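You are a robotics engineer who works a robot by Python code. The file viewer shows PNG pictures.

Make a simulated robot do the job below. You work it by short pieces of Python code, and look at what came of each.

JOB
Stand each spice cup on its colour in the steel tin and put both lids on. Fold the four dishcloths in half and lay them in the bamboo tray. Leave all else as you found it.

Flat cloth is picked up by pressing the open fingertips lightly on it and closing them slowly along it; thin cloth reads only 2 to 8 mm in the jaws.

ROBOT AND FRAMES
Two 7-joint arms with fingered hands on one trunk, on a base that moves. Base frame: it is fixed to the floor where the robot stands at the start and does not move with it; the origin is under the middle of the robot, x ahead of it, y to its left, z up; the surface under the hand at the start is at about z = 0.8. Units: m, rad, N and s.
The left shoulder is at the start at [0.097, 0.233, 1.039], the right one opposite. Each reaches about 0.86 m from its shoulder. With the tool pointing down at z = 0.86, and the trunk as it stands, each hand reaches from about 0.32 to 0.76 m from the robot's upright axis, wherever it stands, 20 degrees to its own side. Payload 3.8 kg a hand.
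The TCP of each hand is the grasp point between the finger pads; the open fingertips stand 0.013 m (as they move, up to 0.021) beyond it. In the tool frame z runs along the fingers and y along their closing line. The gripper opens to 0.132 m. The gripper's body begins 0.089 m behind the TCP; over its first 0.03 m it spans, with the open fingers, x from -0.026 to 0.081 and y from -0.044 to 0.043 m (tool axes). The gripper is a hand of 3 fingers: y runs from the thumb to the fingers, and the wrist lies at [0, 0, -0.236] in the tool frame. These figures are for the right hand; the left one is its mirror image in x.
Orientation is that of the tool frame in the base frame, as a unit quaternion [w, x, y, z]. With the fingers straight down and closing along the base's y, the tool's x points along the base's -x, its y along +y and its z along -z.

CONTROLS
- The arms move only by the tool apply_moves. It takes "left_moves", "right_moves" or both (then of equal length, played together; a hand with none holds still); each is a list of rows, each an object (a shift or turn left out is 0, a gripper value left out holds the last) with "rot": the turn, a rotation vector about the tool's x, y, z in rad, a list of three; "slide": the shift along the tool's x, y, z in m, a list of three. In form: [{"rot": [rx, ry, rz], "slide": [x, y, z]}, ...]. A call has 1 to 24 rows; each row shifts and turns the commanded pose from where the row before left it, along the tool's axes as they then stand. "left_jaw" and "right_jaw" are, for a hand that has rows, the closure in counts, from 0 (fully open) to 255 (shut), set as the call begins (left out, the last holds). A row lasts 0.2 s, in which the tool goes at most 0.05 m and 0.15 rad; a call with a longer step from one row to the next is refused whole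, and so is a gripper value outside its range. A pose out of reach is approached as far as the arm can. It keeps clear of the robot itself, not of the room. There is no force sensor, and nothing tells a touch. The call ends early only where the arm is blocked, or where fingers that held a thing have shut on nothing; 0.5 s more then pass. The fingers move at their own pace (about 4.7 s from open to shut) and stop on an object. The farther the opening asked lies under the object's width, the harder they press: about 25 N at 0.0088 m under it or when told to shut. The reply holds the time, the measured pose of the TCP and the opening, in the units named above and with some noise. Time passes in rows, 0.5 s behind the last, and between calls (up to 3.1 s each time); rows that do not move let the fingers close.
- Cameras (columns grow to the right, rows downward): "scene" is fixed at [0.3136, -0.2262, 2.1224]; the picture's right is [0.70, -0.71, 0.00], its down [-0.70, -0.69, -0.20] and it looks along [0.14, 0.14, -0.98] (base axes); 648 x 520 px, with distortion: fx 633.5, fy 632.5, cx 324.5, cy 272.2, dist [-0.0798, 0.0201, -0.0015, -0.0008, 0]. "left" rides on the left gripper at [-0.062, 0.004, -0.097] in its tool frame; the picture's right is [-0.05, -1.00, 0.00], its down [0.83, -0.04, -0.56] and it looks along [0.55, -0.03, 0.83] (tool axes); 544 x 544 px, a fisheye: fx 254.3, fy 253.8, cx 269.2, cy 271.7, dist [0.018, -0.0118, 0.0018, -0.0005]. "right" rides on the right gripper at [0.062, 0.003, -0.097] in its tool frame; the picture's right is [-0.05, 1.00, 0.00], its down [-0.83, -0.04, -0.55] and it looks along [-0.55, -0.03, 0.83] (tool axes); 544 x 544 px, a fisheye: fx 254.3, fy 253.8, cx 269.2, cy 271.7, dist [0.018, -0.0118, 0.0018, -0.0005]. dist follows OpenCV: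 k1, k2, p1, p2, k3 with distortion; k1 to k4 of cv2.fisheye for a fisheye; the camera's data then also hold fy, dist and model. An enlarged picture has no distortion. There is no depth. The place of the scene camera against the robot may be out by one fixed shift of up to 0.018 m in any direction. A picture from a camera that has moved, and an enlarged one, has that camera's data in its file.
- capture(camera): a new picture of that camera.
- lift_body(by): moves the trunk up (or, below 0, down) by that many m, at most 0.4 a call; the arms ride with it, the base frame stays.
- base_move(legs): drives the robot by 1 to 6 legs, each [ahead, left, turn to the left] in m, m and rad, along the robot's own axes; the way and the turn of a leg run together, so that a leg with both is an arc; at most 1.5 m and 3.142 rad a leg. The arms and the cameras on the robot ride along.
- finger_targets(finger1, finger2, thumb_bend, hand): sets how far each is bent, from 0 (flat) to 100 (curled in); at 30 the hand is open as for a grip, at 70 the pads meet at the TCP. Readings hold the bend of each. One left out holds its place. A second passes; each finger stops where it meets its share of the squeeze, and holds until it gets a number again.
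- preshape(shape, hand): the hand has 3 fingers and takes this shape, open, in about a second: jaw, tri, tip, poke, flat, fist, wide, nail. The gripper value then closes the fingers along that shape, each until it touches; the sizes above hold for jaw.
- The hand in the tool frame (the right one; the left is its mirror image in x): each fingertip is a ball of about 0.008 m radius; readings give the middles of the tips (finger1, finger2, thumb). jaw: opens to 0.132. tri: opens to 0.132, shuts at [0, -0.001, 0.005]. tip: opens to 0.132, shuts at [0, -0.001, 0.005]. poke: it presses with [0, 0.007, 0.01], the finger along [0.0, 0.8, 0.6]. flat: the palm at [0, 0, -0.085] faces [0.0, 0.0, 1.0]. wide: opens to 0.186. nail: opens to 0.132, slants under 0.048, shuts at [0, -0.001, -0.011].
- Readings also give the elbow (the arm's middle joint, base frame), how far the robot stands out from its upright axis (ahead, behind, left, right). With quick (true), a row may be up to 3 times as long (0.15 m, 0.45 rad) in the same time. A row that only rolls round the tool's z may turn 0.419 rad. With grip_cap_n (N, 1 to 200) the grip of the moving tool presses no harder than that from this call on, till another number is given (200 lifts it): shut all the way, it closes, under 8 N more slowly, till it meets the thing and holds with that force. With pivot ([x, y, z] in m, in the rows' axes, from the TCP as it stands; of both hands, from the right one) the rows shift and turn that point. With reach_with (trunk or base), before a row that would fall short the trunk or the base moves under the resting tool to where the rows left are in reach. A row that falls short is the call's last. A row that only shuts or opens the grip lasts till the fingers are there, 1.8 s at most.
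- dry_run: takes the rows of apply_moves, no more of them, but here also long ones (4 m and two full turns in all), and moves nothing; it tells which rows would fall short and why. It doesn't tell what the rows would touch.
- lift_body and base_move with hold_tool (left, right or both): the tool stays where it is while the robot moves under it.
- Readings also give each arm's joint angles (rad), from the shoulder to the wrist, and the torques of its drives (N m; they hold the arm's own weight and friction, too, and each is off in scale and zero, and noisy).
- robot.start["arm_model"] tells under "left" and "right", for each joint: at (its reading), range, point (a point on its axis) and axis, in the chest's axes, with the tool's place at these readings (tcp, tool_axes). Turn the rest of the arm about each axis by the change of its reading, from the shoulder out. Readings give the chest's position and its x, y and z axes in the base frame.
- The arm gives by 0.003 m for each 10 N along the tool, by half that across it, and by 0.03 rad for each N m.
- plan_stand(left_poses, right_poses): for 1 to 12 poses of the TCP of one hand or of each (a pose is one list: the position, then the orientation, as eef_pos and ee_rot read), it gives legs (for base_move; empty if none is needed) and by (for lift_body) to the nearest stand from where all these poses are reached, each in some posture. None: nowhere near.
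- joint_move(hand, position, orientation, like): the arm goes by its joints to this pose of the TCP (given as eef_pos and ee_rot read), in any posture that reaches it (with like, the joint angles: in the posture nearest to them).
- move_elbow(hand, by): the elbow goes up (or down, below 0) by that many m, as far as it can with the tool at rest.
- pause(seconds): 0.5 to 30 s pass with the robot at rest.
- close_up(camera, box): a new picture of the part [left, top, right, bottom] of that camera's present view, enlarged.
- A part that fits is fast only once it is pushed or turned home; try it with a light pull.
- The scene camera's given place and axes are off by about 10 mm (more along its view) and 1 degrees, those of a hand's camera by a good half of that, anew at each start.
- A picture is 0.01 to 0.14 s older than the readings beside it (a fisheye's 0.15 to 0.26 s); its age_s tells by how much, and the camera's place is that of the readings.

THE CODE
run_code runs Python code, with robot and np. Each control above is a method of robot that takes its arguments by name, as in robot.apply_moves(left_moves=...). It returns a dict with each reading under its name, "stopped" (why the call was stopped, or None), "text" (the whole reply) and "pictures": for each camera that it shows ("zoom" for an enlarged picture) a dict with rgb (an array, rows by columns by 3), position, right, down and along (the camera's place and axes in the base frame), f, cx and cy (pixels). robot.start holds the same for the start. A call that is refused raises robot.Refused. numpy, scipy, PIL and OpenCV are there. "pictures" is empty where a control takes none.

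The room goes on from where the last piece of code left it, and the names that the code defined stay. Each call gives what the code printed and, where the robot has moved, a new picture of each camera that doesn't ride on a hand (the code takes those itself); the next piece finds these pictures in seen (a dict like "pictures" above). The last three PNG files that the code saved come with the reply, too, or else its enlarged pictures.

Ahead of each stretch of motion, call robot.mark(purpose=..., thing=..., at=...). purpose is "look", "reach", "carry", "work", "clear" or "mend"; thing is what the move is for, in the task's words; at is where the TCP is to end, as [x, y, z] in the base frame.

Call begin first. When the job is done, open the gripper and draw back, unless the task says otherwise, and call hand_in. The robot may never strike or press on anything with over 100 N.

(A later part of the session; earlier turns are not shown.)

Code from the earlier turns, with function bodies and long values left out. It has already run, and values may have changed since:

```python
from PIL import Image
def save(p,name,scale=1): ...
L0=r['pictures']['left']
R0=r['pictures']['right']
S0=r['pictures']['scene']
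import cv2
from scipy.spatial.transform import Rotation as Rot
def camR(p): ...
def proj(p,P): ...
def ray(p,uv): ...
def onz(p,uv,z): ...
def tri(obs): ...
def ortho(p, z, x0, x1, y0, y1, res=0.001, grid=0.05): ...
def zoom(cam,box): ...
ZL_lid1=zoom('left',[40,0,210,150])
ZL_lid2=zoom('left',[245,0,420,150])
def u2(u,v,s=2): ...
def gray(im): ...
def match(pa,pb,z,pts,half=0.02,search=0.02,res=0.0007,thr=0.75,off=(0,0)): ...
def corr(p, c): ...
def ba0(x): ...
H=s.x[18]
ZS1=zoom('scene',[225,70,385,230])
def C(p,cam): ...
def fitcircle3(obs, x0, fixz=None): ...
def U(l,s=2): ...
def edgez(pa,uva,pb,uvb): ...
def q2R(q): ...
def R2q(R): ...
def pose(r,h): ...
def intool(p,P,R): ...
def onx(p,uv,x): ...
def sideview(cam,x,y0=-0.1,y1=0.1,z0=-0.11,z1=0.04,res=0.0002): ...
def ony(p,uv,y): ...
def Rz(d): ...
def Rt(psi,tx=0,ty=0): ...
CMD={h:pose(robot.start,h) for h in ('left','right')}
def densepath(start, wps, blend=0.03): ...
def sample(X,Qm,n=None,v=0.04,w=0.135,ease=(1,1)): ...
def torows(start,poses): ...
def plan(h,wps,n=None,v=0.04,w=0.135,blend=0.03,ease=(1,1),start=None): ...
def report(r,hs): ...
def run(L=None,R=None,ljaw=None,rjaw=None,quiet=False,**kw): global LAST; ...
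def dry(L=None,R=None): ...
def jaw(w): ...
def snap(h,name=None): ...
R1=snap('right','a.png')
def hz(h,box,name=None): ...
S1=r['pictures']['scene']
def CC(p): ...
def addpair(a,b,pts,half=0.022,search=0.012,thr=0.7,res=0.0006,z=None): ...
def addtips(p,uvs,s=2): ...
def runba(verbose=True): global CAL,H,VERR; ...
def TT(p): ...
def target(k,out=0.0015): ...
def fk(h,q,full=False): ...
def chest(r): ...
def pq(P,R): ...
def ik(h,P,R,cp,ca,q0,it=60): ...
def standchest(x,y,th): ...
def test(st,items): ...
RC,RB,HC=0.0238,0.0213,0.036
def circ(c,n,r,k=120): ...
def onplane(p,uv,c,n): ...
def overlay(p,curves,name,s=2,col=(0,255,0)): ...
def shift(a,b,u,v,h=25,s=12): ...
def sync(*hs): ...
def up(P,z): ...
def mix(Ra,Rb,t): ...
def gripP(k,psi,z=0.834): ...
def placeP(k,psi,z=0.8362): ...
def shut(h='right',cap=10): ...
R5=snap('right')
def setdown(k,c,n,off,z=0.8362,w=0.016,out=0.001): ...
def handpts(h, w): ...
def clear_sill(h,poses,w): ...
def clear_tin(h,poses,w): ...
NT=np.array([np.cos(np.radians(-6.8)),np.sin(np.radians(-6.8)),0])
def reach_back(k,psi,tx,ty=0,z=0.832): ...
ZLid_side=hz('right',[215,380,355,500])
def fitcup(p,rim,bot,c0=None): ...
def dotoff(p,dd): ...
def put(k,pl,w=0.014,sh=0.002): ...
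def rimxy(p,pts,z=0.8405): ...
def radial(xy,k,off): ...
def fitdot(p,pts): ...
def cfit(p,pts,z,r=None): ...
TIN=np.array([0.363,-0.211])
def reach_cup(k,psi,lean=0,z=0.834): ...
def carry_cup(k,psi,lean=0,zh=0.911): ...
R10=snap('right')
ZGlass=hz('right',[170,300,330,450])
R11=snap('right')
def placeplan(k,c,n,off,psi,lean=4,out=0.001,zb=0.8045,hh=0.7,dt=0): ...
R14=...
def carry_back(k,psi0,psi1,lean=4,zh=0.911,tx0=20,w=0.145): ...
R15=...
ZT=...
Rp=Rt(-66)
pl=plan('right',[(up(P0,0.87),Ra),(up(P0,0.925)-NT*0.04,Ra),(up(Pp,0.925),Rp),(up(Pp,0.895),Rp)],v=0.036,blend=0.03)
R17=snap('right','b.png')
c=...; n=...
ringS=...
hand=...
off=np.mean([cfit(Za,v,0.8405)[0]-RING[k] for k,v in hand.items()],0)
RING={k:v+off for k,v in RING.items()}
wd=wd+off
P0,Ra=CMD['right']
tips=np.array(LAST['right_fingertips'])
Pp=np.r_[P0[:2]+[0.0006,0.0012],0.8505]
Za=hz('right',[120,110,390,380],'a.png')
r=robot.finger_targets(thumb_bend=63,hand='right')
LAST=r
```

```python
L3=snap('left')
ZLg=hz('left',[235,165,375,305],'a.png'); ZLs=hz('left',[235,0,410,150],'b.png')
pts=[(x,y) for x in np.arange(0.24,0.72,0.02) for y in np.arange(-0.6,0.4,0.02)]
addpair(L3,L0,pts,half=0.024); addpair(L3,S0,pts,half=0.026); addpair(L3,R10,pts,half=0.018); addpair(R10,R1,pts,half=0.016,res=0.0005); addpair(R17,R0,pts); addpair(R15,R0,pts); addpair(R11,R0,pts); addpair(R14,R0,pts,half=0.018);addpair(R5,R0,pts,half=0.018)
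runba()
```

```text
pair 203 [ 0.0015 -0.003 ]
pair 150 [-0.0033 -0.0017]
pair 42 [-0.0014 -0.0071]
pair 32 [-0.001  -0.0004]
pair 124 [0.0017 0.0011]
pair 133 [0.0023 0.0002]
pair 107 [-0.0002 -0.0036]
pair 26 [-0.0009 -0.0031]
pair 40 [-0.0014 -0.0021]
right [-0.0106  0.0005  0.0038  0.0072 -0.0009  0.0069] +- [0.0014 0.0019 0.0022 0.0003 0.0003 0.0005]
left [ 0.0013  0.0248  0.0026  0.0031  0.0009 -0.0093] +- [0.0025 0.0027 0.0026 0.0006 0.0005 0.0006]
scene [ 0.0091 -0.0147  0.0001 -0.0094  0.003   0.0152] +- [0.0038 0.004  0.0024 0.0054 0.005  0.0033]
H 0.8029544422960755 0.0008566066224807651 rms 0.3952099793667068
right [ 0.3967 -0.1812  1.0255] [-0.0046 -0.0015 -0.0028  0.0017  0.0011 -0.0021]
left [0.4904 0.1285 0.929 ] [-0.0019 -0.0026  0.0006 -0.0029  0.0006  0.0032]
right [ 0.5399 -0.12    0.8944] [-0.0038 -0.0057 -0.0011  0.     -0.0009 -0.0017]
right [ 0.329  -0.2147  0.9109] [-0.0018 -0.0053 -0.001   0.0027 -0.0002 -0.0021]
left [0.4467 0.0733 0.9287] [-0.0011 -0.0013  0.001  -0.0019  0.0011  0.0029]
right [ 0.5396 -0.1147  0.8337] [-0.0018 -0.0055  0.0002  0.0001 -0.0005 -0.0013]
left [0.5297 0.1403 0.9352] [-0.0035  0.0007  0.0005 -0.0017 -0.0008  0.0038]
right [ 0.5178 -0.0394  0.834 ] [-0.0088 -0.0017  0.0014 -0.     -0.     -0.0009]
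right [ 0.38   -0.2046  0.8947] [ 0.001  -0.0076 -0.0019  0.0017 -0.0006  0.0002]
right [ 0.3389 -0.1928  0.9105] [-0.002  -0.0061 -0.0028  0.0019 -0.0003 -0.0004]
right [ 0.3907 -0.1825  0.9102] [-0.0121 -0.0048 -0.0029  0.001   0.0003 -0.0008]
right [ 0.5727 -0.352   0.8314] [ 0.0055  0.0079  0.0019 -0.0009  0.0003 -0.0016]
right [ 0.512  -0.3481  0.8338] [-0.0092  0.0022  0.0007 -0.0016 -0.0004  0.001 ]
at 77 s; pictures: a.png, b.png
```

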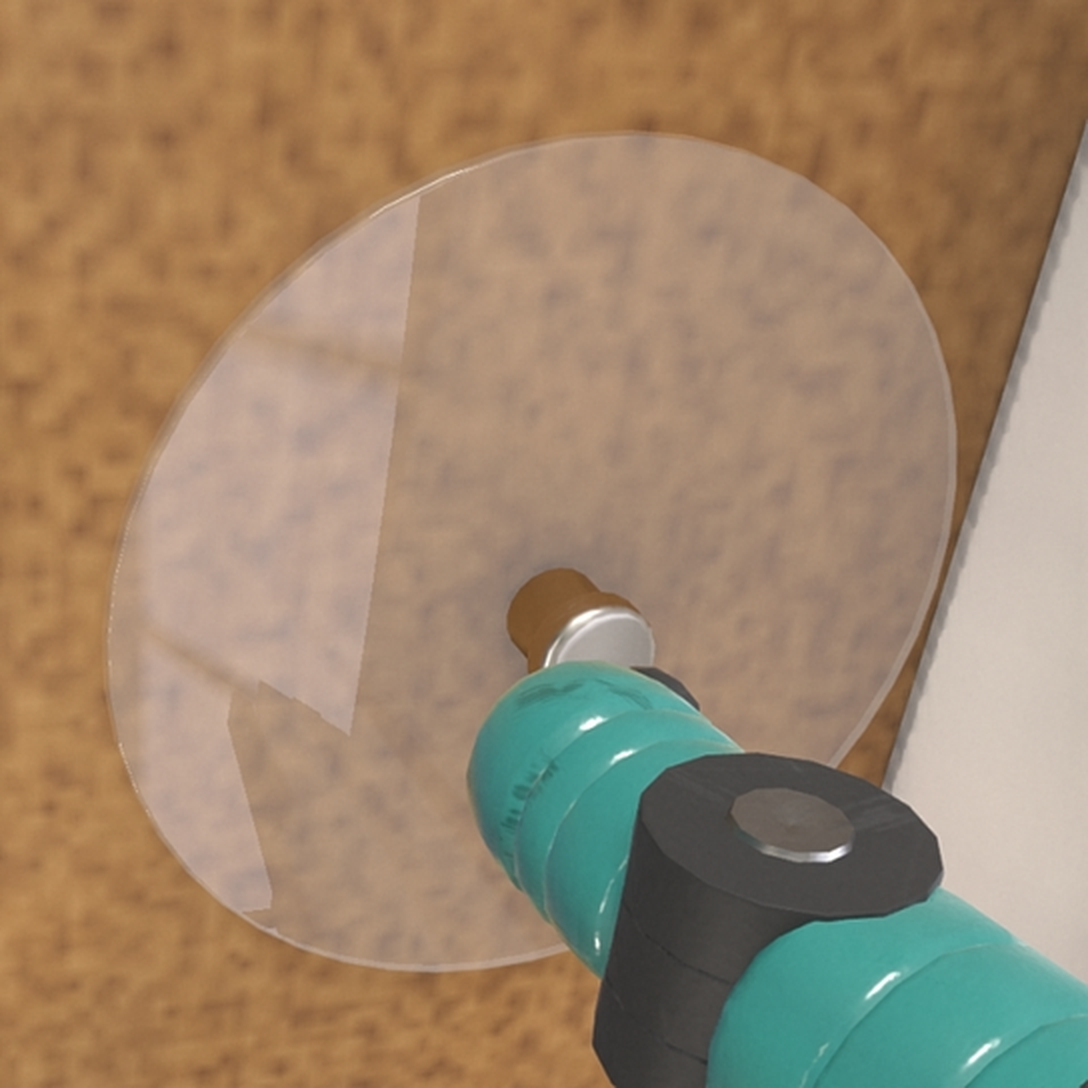

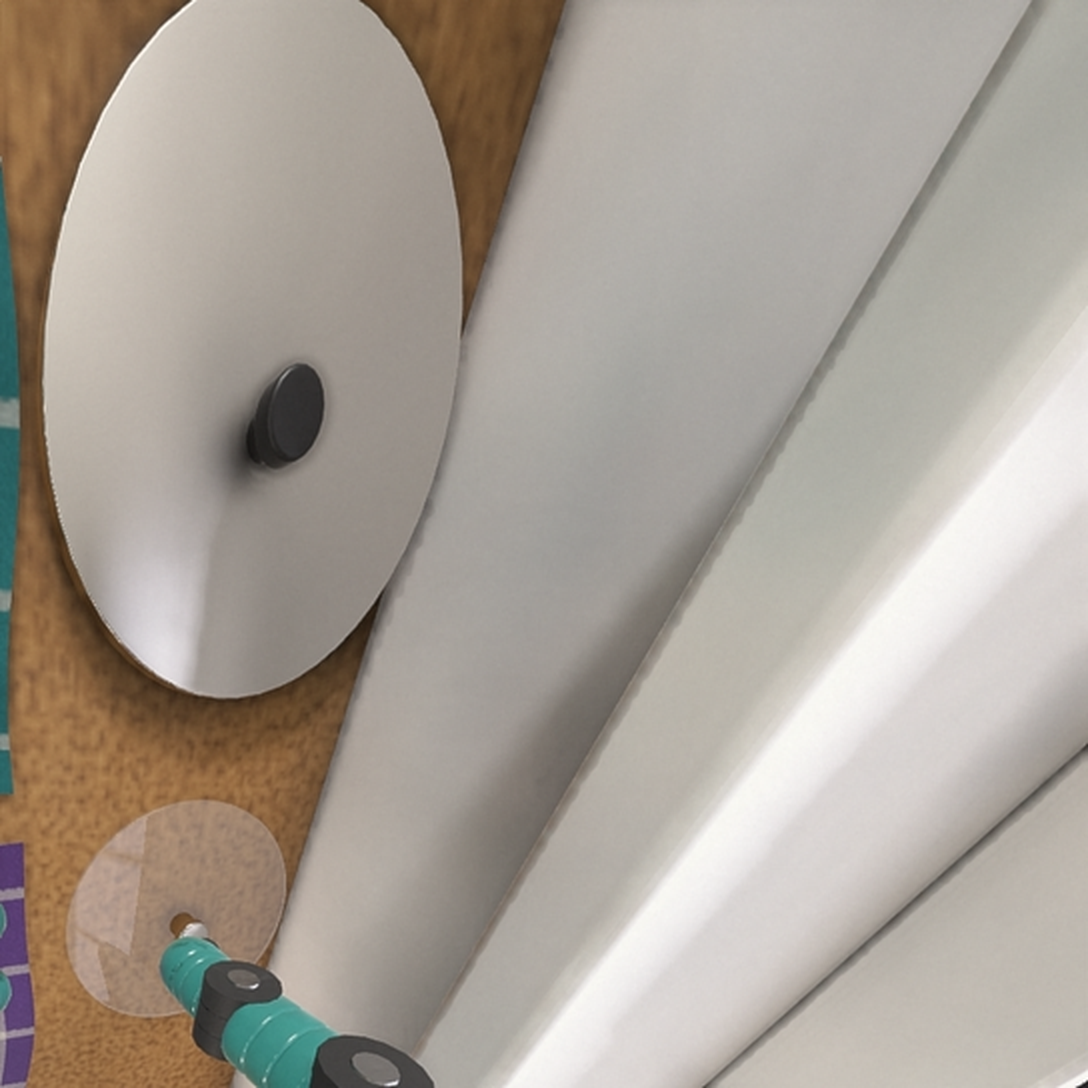

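```python
def CT(p):
    q=CC(p)
    if p['hand']=='scene': return q
    ks=[k for k in VERR if k[0]==p['hand']]; k=min(ks,key=lambda k:np.linalg.norm(np.array(k[1])-p['tool'][0]))
    if np.linalg.norm(np.array(k[1])-p['tool'][0])>0.003: return q
    e=VERR[k]; Rr=Rot.from_rotvec(e[:3]).as_matrix(); P=p['tool'][0]
    q['position']=P+Rr@(q['position']-P)+e[3:]
    for kk in ('right','down','along'): q[kk]=Rr@q[kk]
    return q
def cfitq(q,pts,z):
    X=onz(q,U(pts),z)[:,:2]; A=np.c_[2*X,np.ones(len(X))]; s=np.linalg.lstsq(A,(X**2).sum(1),rcond=None)[0]; c=s[:2]; return np.round(c,4),round(np.sqrt(s[2]+c@c),4)
gl=[(108,660),(160,440),(370,215),(640,131),(860,225),(957,460),(905,665),(440,972),(190,865)]
print('glass L rep',cfitq(CC(ZLg),gl,0.801),'true',cfitq(CT(ZLg),gl,H+0.0015))
gr=[(310,131),(600,197),(800,350),(868,500),(780,645),(520,716),(200,663)]
print('glass R true',cfitq(CT(ZGlass),gr,H+0.0015))
st=[(44,380),(90,125),(170,15),(380,20),(440,140),(462,320),(410,535),(330,655),(230,698),(110,635)]
st0=[(125,0),(215,260),(400,570),(620,762),(790,811),(940,725),(992,500),(960,260),(862,0)]
sts=[(254,420),(330,280),(490,220),(730,450),(680,570),(580,650)]
for z in (0.815,0.82,0.825): print(z,cfitq(CT(ZLs),st,z),cfitq(CT(ZL_lid1),st0,z),cfitq(CT(ZS1),sts,z))
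def profile(q,ctr,w=0.03,z0=0.795,z1=0.865,res=0.0001):
    v=ctr-q['position'][:2]; v/=np.linalg.norm(v); s=np.array([v[1],-v[0]])
    a=np.arange(-w,w,res); zs=np.arange(z1,z0,-res); Zz,A=np.meshgrid(zs,a,indexing='ij')
    uv=proj(q,np.c_[ctr[0]+A.ravel()*s[0],ctr[1]+A.ravel()*s[1],Zz.ravel()]).astype(np.float32)
    im=cv2.remap(np.ascontiguousarray(q['rgb']),uv[:,0].reshape(A.shape),uv[:,1].reshape(A.shape),cv2.INTER_CUBIC); ov=im.copy()
    for g in np.arange(-w,w,0.005): c=int((g+w)/res); cv2.line(ov,(c,0),(c,im.shape[0]),(0,255,255),1)
    for g in np.arange(z0,z1,0.005): r_=int((z1-g)/res); cv2.line(ov,(0,r_),(im.shape[1],r_),(0,255,255),1); cv2.putText(ov,'%.3f'%g,(2,r_-2),0,0.45,(255,255,0),1); cv2.putText(im,'%.3f'%g,(2,r_-2),0,0.45,(255,255,0),1)
    return cv2.addWeighted(ov,0.35,im,0.65,0)
GL=cfitq(CT(ZGlass),gr,H+0.0015)[0]; SL=cfitq(CT(ZLs),st,0.82)[0]
q=CC(ZLid_side); q['position']=q['position']+[0,0,-0.0012]
save(np.hstack([profile(CT(ZGlass),GL),profile(q,GL),profile(q,SL)]),'a.png')
print('steel knob top',tri([(CT(ZLs),U([(296,412)])[0]),(CT(ZL_lid1),U([(541,300)])[0]),(CT(ZS1),U([(486,416)])[0])]))
print('glass knob top',tri([(CT(ZGlass),U([(360,601)])[0]),(CT(ZL_lid2),U([(271,458)])[0]),(CT(ZS1),U([(876,867)])[0])]))
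```

```text
glass L rep (array([0.6214, 0.0707]), np.float64(0.0738)) true (array([0.6198, 0.0691]), np.float64(0.074))
glass R true (array([0.6205, 0.0699]), np.float64(0.0766))
0.815 (array([0.6377, 0.2714]), np.float64(0.0815)) (array([0.6373, 0.2704]), np.float64(0.0812)) (array([0.6375, 0.2711]), np.float64(0.0815))
0.82 (array([0.6348, 0.27  ]), np.float64(0.0797)) (array([0.6354, 0.2673]), np.float64(0.0794)) (array([0.6363, 0.2692]), np.float64(0.0812))
0.825 (array([0.632 , 0.2686]), np.float64(0.0779)) (array([0.6336, 0.2641]), np.float64(0.0775)) (array([0.635 , 0.2673]), np.float64(0.0809))
steel knob top (array([0.63879156, 0.27193251, 0.83299971]), [0.0006403298984764913, 0.000248063019249559, 0.0007908473208245931])
glass knob top (array([0.6185016 , 0.06945152, 0.82352919]), [0.001316936157599877, 0.0005501447156827921, 0.0009327052337669984])
at 77 s; pictures: a.png
```

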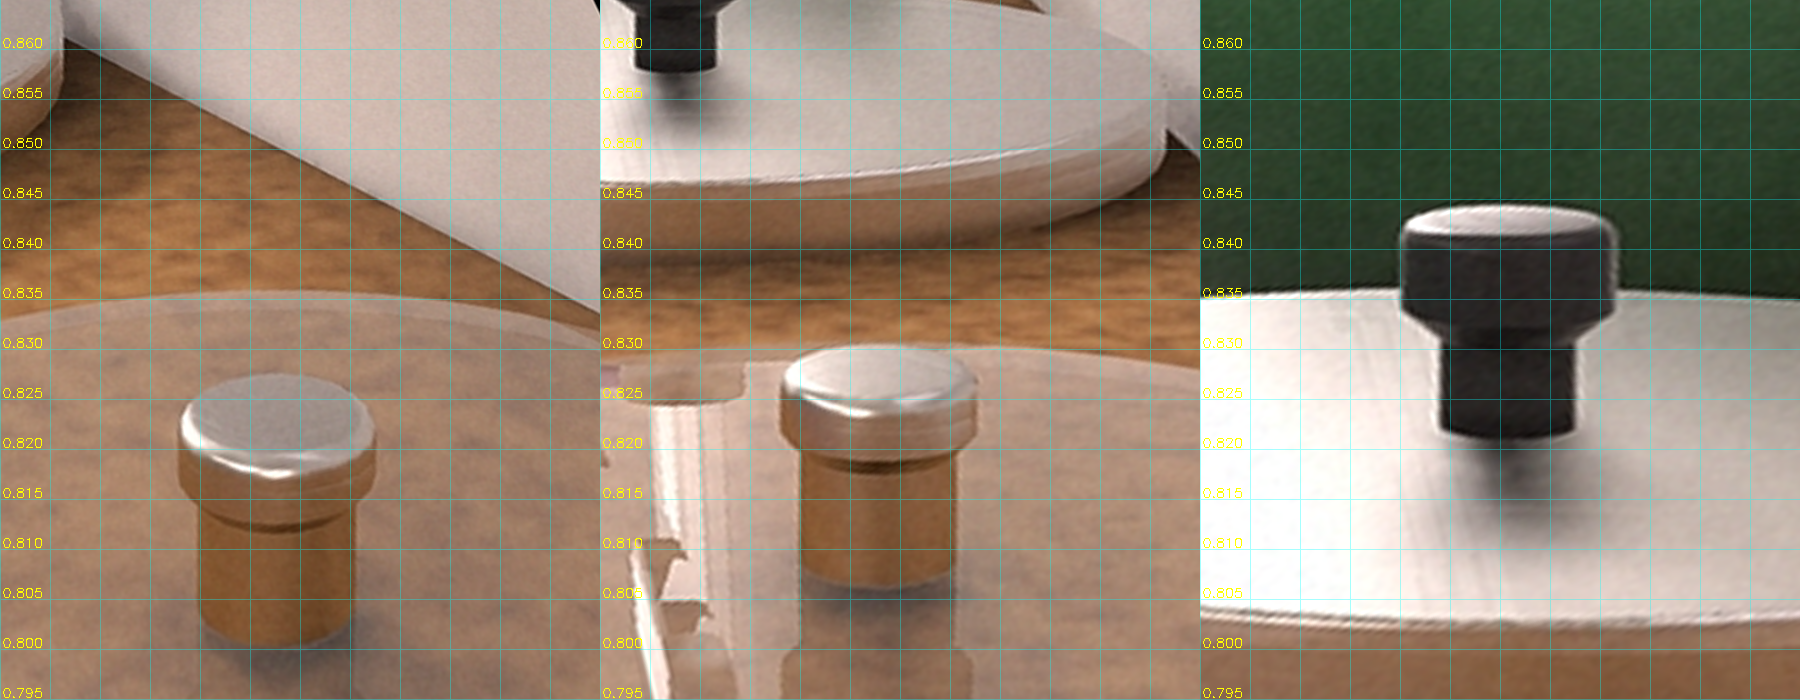

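```python
print(LAST['left_fingertips'],LAST['left_gripper_width'])
z=zoom('scene',[215,135,315,225]); z['hand']='scene'
P,R=pose(LAST,'left'); S=handpts('left',0.042); X=P+S[:,:3]@R.T+[-0.0017,-0.0008,0.0038]
im=np.array(Image.fromarray(z['rgb']).resize((1296,1040),Image.LANCZOS)); q=CC(z)
for x_,r_,(u,v) in zip(X,S[:,3],proj(q,X)*2): cv2.circle(im,(int(u),int(v)),int(r_*q['f']*2/np.linalg.norm(x_-q['position'])),(255,255,0),1)
save(im,'a.png')
def Rlean(psi,lean,dirdeg=-6.8):
    a=np.radians(dirdeg); ax=np.array([np.sin(a),-np.cos(a),0])
    return Rot.from_rotvec(ax*np.radians(lean)).as_matrix()@Rt(psi)
def knobP(xy,zs,R,hb=0.0118): return np.r_[xy,zs+hb]-R[:,2]*0.0045-R[:,1]*0.0027
GLr=np.array([0.6212,0.0707])
for psi in (173,160,150,140):
    for lean in (13,15,17):
        R=Rlean(psi,lean); P=knobP(GLr,0.802,R)
        hs=[(P+R@np.array(t))[2]-0.802 for t in ([0.012,0.0133,0.0045],[-0.012,0.0133,0.0045],[0,-0.0133,0.0045],[0.012,0.028,0.0045],[-0.012,0.028,0.0045])]
        print(psi,lean,np.round(R[:,2],2),clear_sill('left',[(P+[-0.0017,0,0.0035],R)],0.04),np.round(np.array(hs)*1000,1))
```

```text
[[-0.0121, 0.0288, 0.0044], [0.0116, 0.029, 0.0043], [-0.0002, -0.0306, 0.0039]] 0.0416
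173 13 [ 0.22 -0.03 -0.97] [7] [14.5  9.1 11.8 14.5  9.1]
173 15 [ 0.26 -0.03 -0.97] [12] [14.9  8.7 11.8 14.9  8.7]
173 17 [ 0.29 -0.03 -0.96] [16] [15.3  8.3 11.8 15.3  8.3]
160 13 [ 0.22 -0.03 -0.97] [7] [13.9  8.6 12.6 13.1  7.9]
160 15 [ 0.26 -0.03 -0.97] [12] [14.2  8.1 12.7 13.3  7.3]
160 17 [ 0.29 -0.03 -0.96] [16] [14.5  7.7 12.9 13.5  6.7]
150 13 [ 0.22 -0.03 -0.97] [9] [13.3  8.4 13.2 12.   7.1]
150 15 [ 0.26 -0.03 -0.97] [13] [13.6  7.9 13.4 12.1  6.4]
150 17 [ 0.29 -0.03 -0.96] [18] [13.8  7.4 13.6 12.1  5.7]
140 13 [ 0.22 -0.03 -0.97] [11] [12.8  8.2 13.8 10.9  6.4]
140 15 [ 0.26 -0.03 -0.97] [16] [12.9  7.7 14.1 10.8  5.6]
140 17 [ 0.29 -0.03 -0.96] [20] [13.   7.2 14.4 10.7  4.8]
at 77 s; pictures: a.png
```

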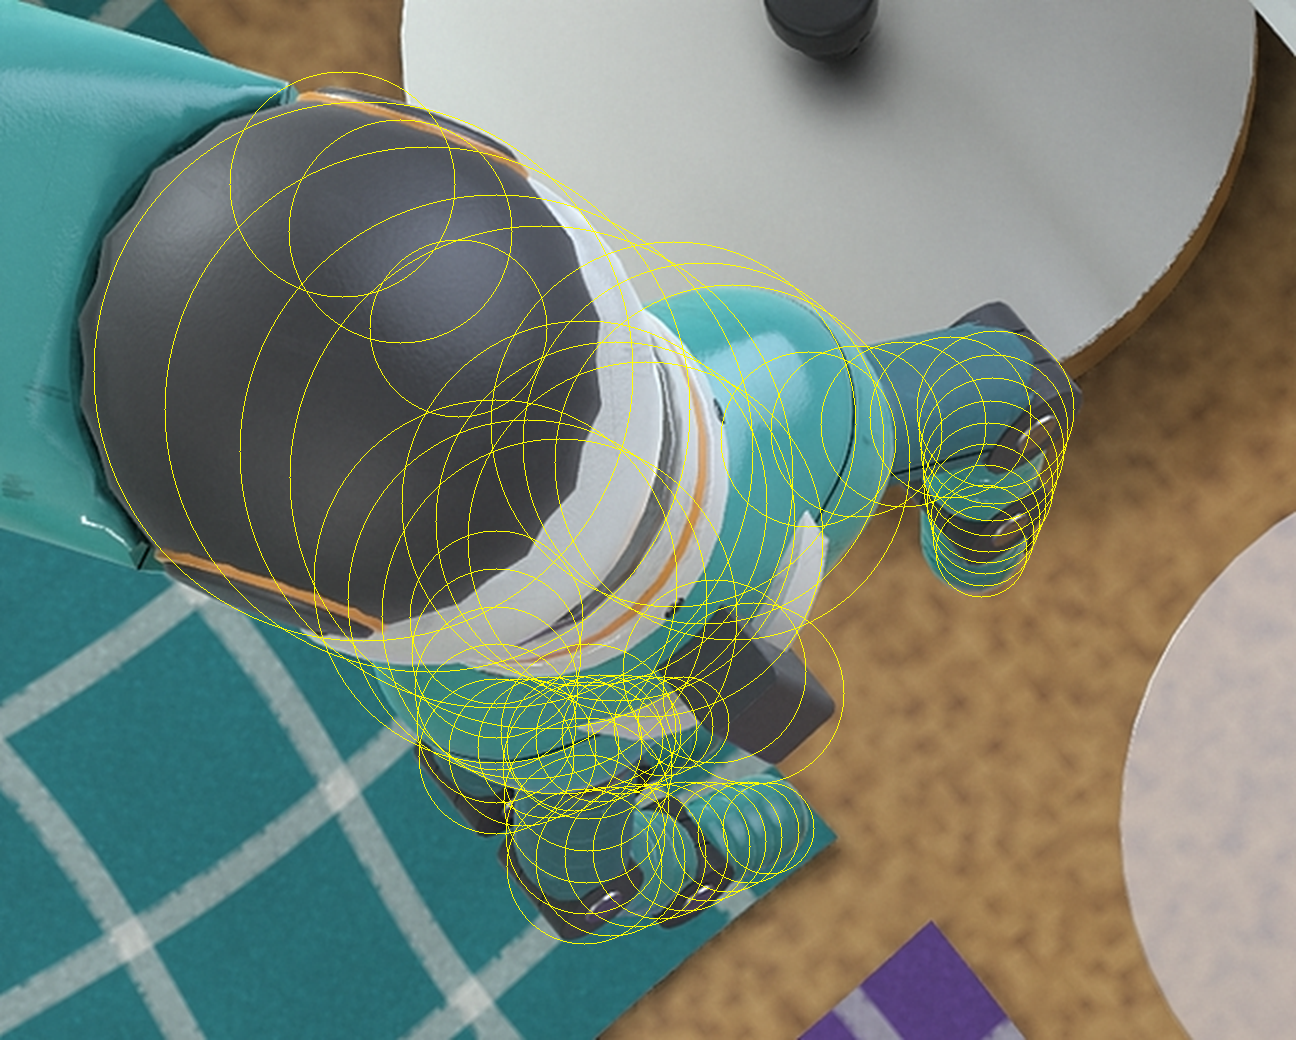

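```python
sync(); PL,RL=CMD['left']; PR,RR=CMD['right']
Rg=Rlean(173,15); Pg=knobP(GLr,0.802,Rg,0.012); Pg0=Pg+[0,0,0.002]
pR=plan('right',[(up(PR,0.895),RR),([0.375,-0.27,0.94],Rt(-20)),([0.37,-0.35,0.95],Rt(32)),([0.36,-0.42,0.94],Rt(83))],v=0.035,w=0.145,blend=0.025)
n=len(pR)
pL=plan('left',[(Pg+[0,0.005,0.06]-NT*0.05,Rlean(165,15)),(Pg-Rg[:,2]*0.028,Rg)],n=n-3,blend=0.02,ease=(1,0)); pL+=plan('left',[(Pg0,Rg)],start=pL[-1],n=3)
print(n,clear_sill('left',pL,0.042),clear_tin('right',pR,0.014))
r=dry(L=pL,R=pR)
if 'every row' in r['text'] and clear_sill('left',pL,0.042).min()>=9:
    robot.mark(purpose='reach',thing='glass inner lid',at=Pg.tolist())
    r=run(L=pL,R=pR)
    L4=snap('left','b.png'); Za=hz('left',[150,130,400,380],'a.png'); R18=snap('right','c.png')
```

```text
21 [73 71 68 66 65 63 63 62 62 62 63 63 65 67 69 63 40 17 15 11 10] [ 20  38  44  48  51  51  55  58  61  62  64  67  72  78  83  89  96 104 114 121 125]
every row is in reach
left fingertips at the last pose, as now bent (base frame): [[0.607, 0.046, 0.813], [0.63, 0.043, 0.819], [0.626, 0.103, 0.817]]
right fingertips at the last pose, as now bent (base frame): [[0.353, -0.431, 0.936], [0.355, -0.407, 0.936], [0.38, -0.422, 0.937]]
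21 rows
left pos [0.6207 0.0733 0.8206] err [ 0.0003 -0.0002  0.0003] rerr [-0.001  0.001  0.003] w 0.0416 q [2.079, 0.962, -1.452, 1.398, -1.637, 1.319, 2.492]
right pos [ 0.3599 -0.4204  0.9406] err [-0.0001 -0.0004  0.0006] rerr [-0.003  0.    -0.001] w 0.0137 q [2.129, 1.751, -1.304, 1.876, 1.888, -1.717, -2.498]
t 81.5 stopped None chest [-0.0058, -0.0025, 1.03]
at 81 s; pictures: scene, b.png, a.png, c.png
```

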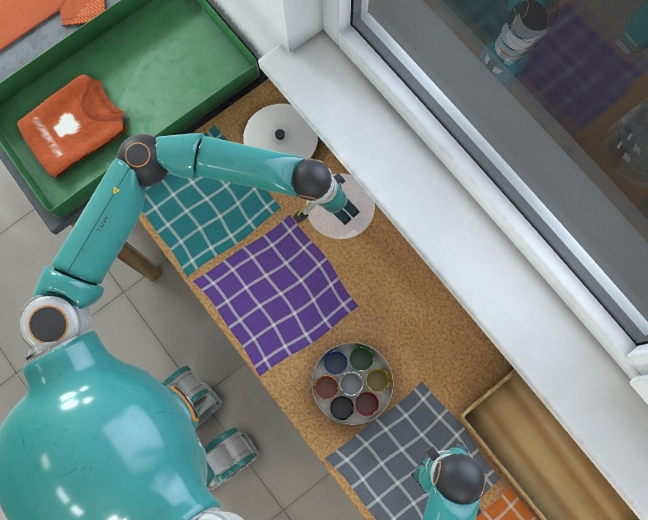

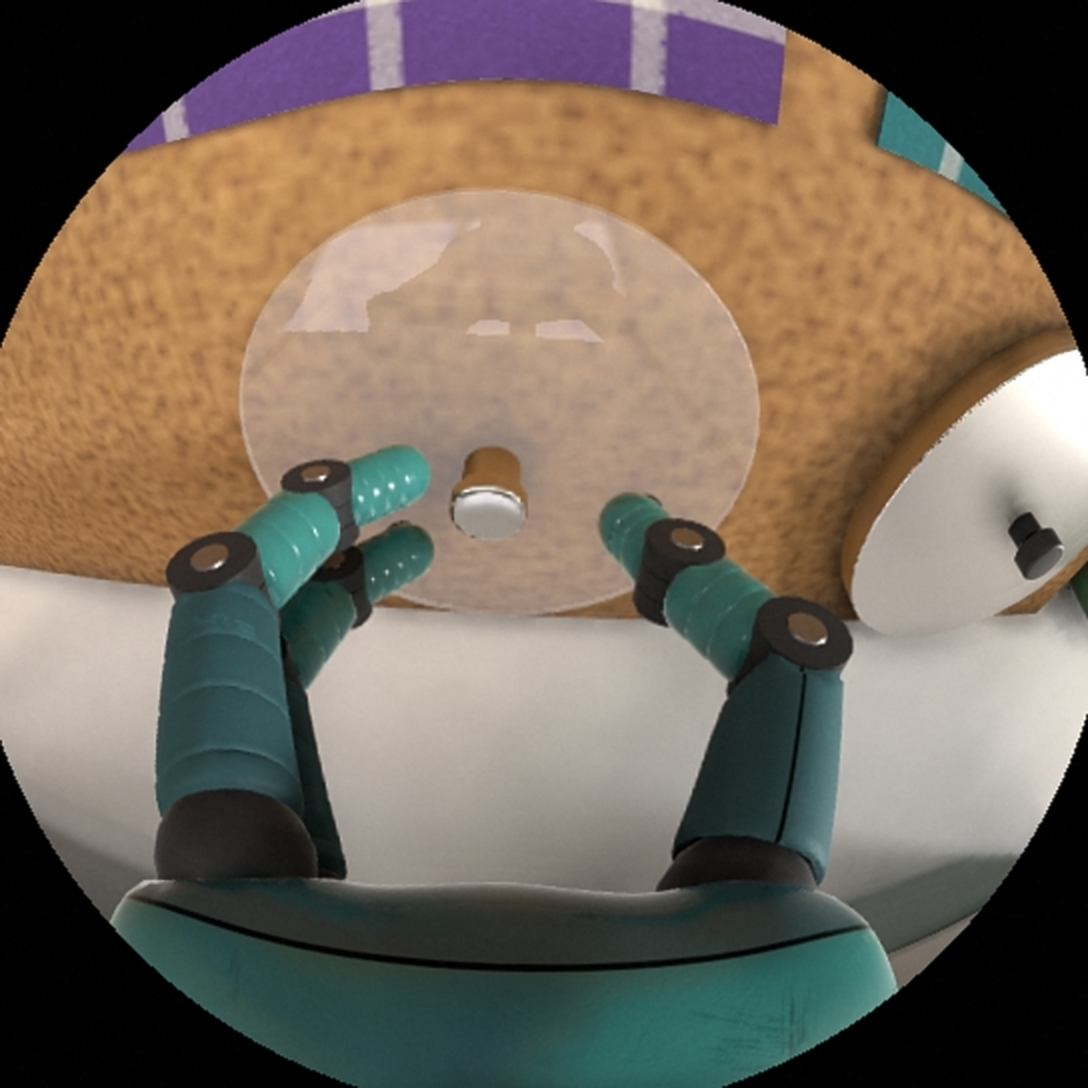

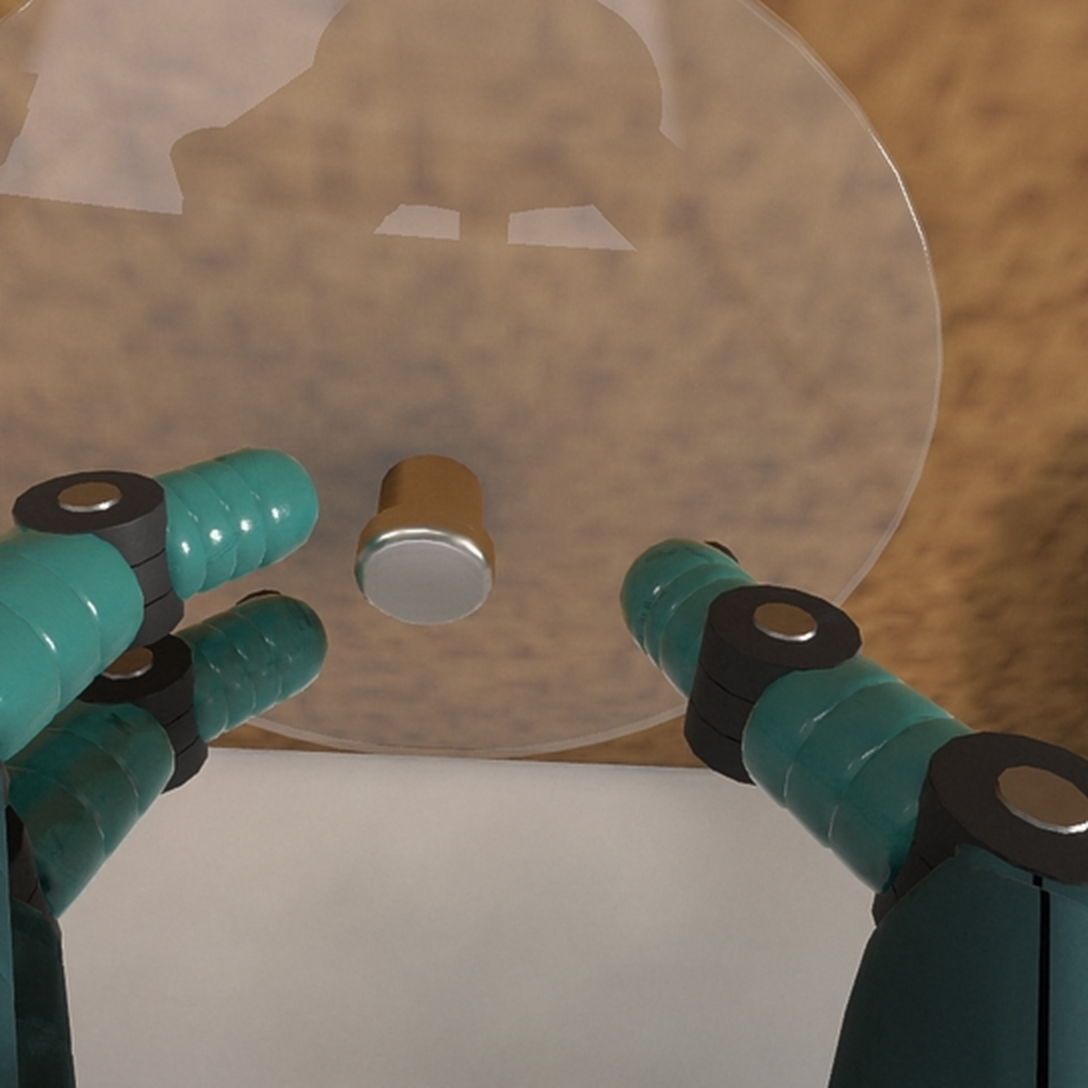

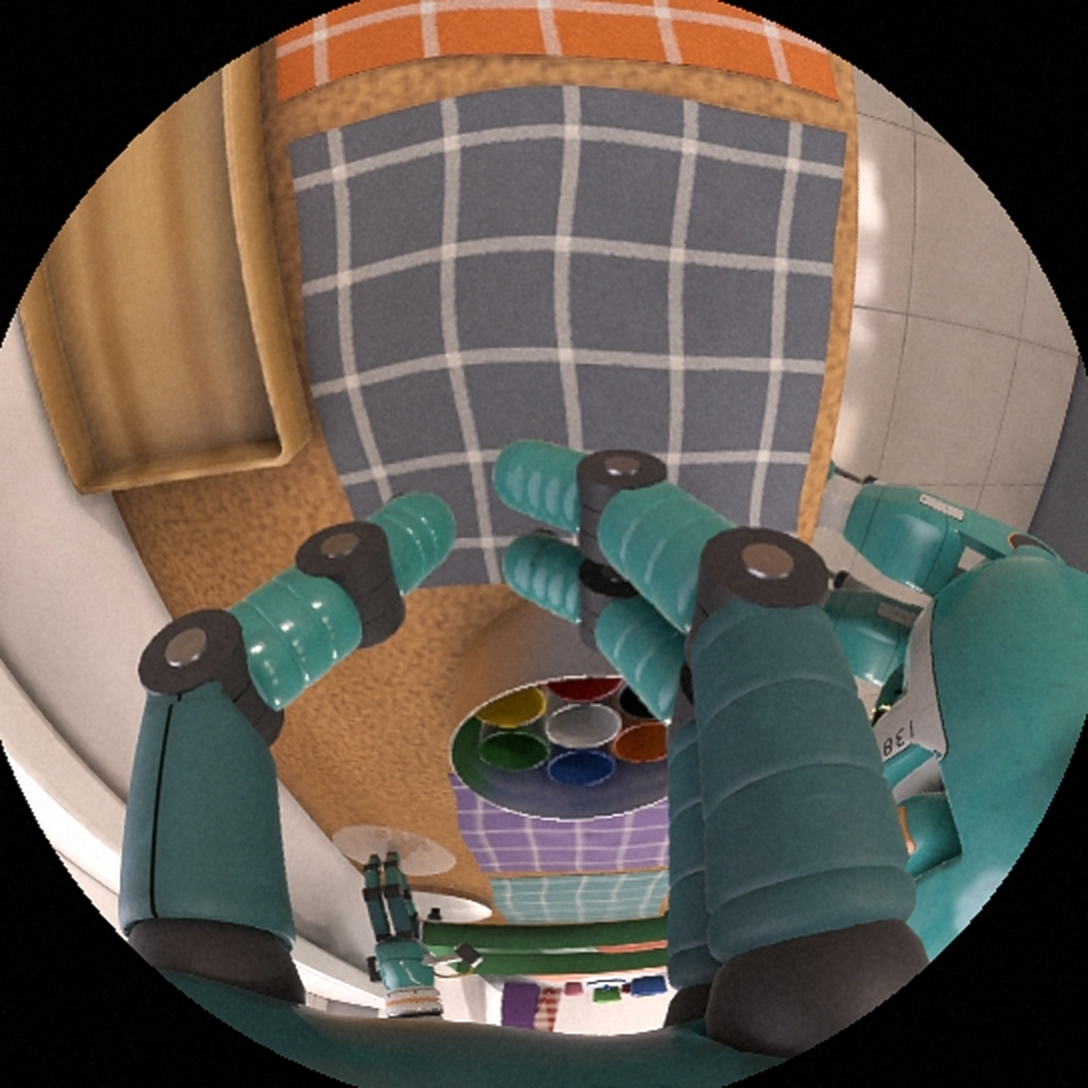

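```python
gl4=[(239,400),(285,275),(380,208),(495,189),(620,215),(720,295),(760,405),(735,510),(600,602),(500,614),(400,601)]
for z in (0.799,0.801,0.803): print(z,cfitq(CC(L4),gl4,z))
for z in (0.818,0.820,0.822): print('head',z,cfitq(CC(Za),[(356,570),(370,597),(425,625),(480,603),(494,570),(425,526)],z))
P,R=pose(LAST,'left')
k=onz(CC(Za),U([(425,582)]),0.8205)[0]; print(k,R.T@(k-P))
z=zoom('scene',[295,325,410,440]); z['hand']='scene'; save(z,'b.png',2); ZT=z
Zr=hz('right',[160,400,260,510],'c.png')
```

```text
0.799 (array([0.6175, 0.0682]), np.float64(0.0734))
0.801 (array([0.6159, 0.0685]), np.float64(0.072))
0.803 (array([0.6142, 0.0688]), np.float64(0.0706))
head 0.818 (array([0.6168, 0.0682]), np.float64(0.0094))
head 0.82 (array([0.6148, 0.0686]), np.float64(0.0092))
head 0.822 (array([0.6129, 0.0689]), np.float64(0.009))
[0.61520598 0.06845472 0.8205    ] [-0.00474037  0.00546377 -0.0011606 ]
at 81 s; pictures: b.png, c.png
```

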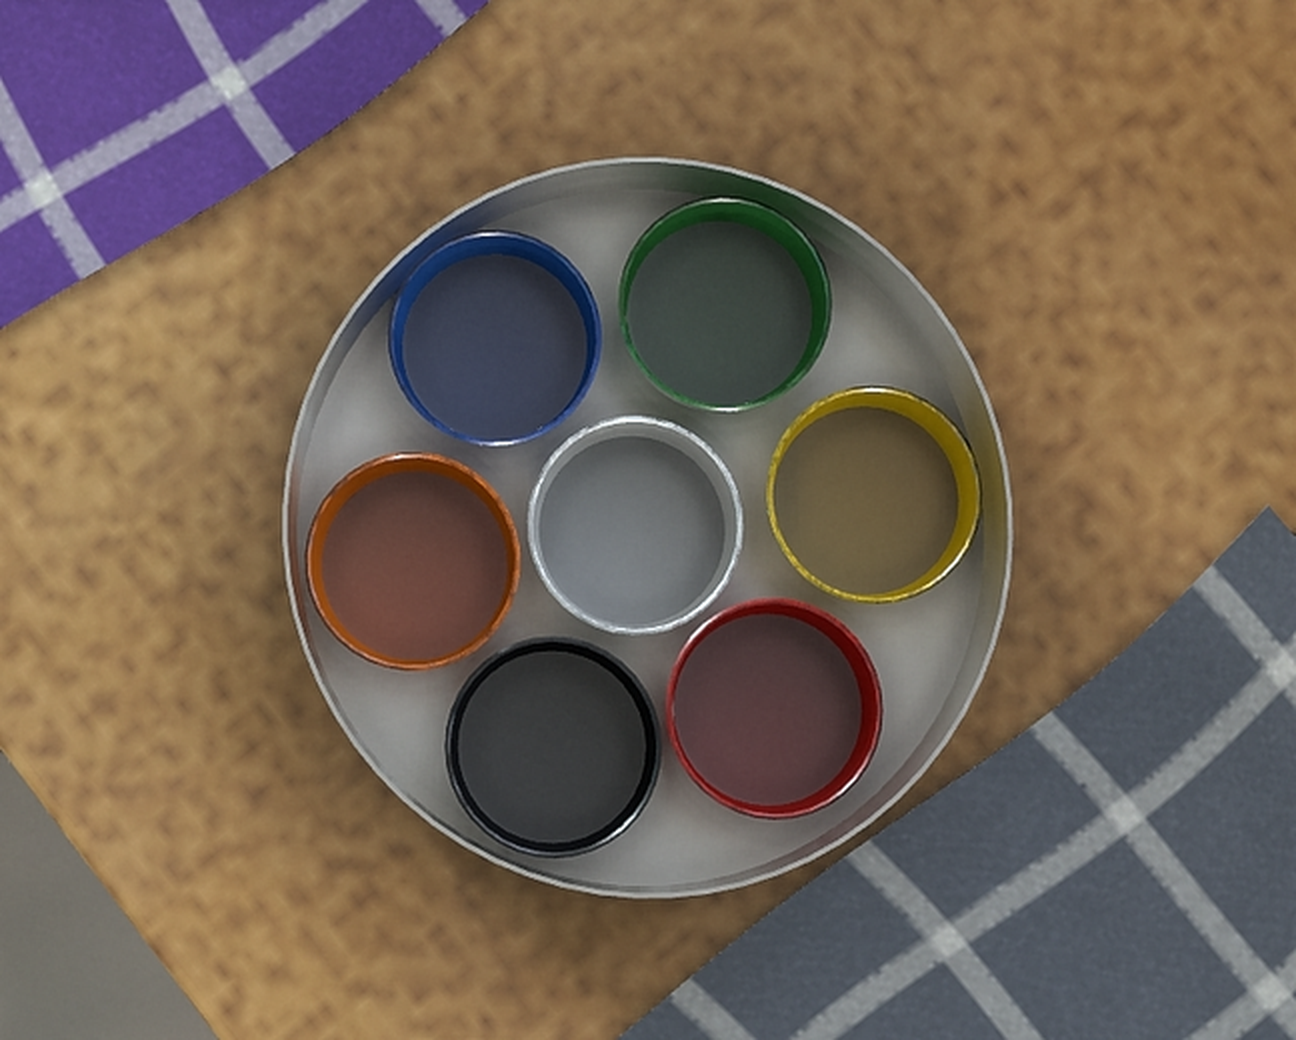

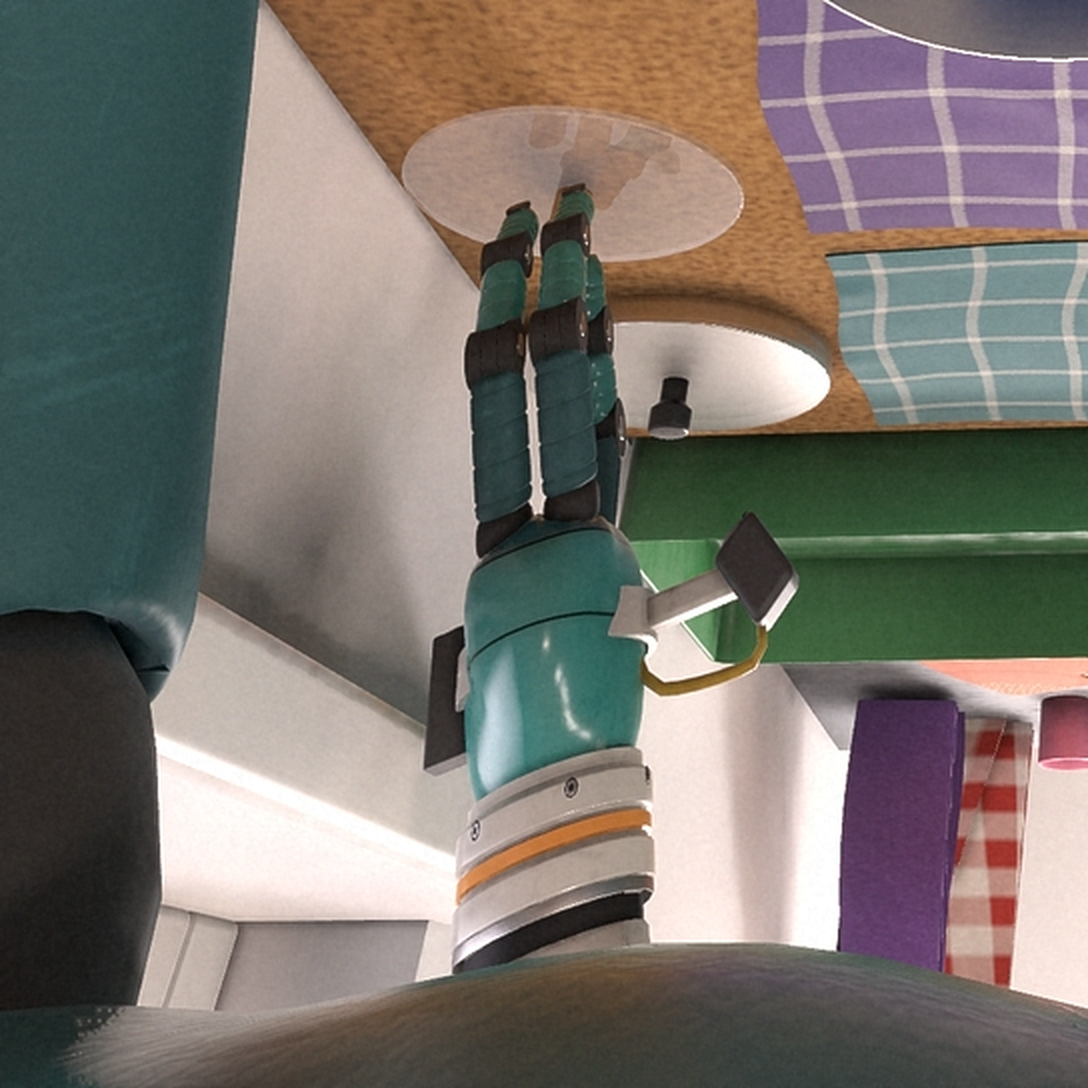

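```python
addtips(Za,[(268,498),(282,640),(672,592)]); ZLk=Za
pts=[(x,y) for x in np.arange(0.46,0.72,0.015) for y in np.arange(-0.2,0.3,0.015)]
addpair(L4,L3,pts,half=0.016,res=0.0005); addpair(L4,L0,pts,half=0.016,res=0.0005)
pts=[(x,y) for x in np.arange(0.2,0.66,0.02) for y in np.arange(-0.7,-0.1,0.02)]
addpair(R18,R0,pts); addpair(R18,S1,pts,half=0.026)
runba()
for z in (0.797,0.799,0.801): print(z,cfitq(CC(L4),gl4,z))
print('true',cfitq(CT(L4),gl4,H+0.0015),cfitq(CT(ZLg),gl,H+0.0015))
print(proj(TT(ZLk),ZLk['tips'])*2+0.5)
```

```text
pair 74 [ 0.0042 -0.0003]
pair 61 [ 0.0043 -0.001 ]
pair 133 [-0.0019 -0.0015]
pair 43 [-0.0008 -0.0006]
right [-0.0095  0.001   0.0037  0.0071 -0.0008  0.007 ] +- [0.0014 0.0017 0.002  0.0003 0.0003 0.0005]
left [ 0.0014  0.0208 -0.002   0.0033  0.0016 -0.0101] +- [0.0023 0.0024 0.0023 0.0004 0.0004 0.0006]
scene [ 0.0113 -0.0177 -0.0004 -0.0056  0.0062  0.0159] +- [0.0035 0.0038 0.0022 0.0051 0.0047 0.0029]
H 0.8033571115722995 0.0007602857674543419 rms 0.45672895566632477
right [ 0.3967 -0.1812  1.0255] [-0.0042 -0.0016 -0.002   0.0018  0.0007 -0.002 ]
left [0.4904 0.1285 0.929 ] [-0.0066 -0.0014 -0.001  -0.0029 -0.0001  0.0026]
right [ 0.5399 -0.12    0.8944] [-0.0044 -0.0057 -0.0008 -0.0003 -0.001  -0.0015]
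right [ 0.329  -0.2147  0.9109] [-0.0022 -0.0053 -0.0001  0.0027 -0.0004 -0.0018]
left [0.4467 0.0733 0.9287] [-0.0056 -0.0001 -0.0004 -0.0021  0.0003  0.0022]
right [ 0.5396 -0.1147  0.8337] [-0.0025 -0.0055  0.0005 -0.0002 -0.0006 -0.001 ]
left [0.5297 0.1403 0.9352] [-0.0052 -0.0039  0.0003 -0.0015 -0.0005  0.0031]
right [ 0.5178 -0.0394  0.834 ] [-0.009  -0.002   0.0022 -0.0004 -0.0001 -0.0004]
right [ 0.38   -0.2046  0.8947] [ 0.0004 -0.0071 -0.0013  0.0017 -0.0008  0.0004]
right [ 0.3389 -0.1928  0.9105] [-0.002  -0.0053 -0.0021  0.0018 -0.0005 -0.0002]
right [ 0.3907 -0.1825  0.9102] [-0.0109 -0.0051 -0.0021  0.0009  0.0002 -0.0006]
right [ 0.5727 -0.352   0.8314] [ 0.0066  0.0074  0.0027 -0.0012  0.0007 -0.0014]
right [ 0.512  -0.3481  0.8338] [-0.009   0.0015  0.0014 -0.0017 -0.0001  0.0012]
left [0.6207 0.0733 0.8206] [-0.02    0.0054  0.0011  0.0009  0.0016  0.0021]
right [ 0.3599 -0.4204  0.9406] [-0.0055  0.0035 -0.0059  0.0008  0.0006 -0.0022]
0.797 (array([0.6199, 0.067 ]), np.float64(0.0755))
0.799 (array([0.6182, 0.0673]), np.float64(0.0741))
0.801 (array([0.6166, 0.0677]), np.float64(0.0727))
true (array([0.6158, 0.0685]), np.float64(0.0715)) (array([0.6192, 0.0693]), np.float64(0.074))
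[[257.326963   500.76969583]
 [270.45474515 646.11388663]
 [679.54742606 598.20944918]]
at 81 s; pictures: none, as the robot has not moved
```

```python
sync('left'); P,R=CMD['left']
Pg=P+[-0.0025,-0.003,-0.0035]
robot.mark(purpose='reach',thing='glass inner lid',at=Pg.tolist())
r=run(L=[(Pg,R)]*5,ljaw=255,grip_cap_n=14); print(r['left_fingertips'],r['left_joint torques'])
Za=hz('left',[110,80,400,380],'a.png'); Zr=hz('right',[160,400,260,510],'b.png')
```

```text
5 rows
left pos [0.6177 0.0704 0.8176] err [-0.0005  0.0001  0.0005] rerr [ 0.    -0.    -0.002] w 0.0098 q [2.075, 0.96, -1.454, 1.412, -1.642, 1.316, 2.508]
t 83.0 stopped None chest [-0.006, -0.0026, 1.03]
[[-0.0122, 0.0114, 0.0053], [0.0115, 0.0156, 0.0059], [-0.0005, -0.0145, 0.0038]] [17.19, 4.31, 6.23, 0.09, -0.17, -0.37, 0.08]
at 83 s; pictures: scene, a.png, b.png
```

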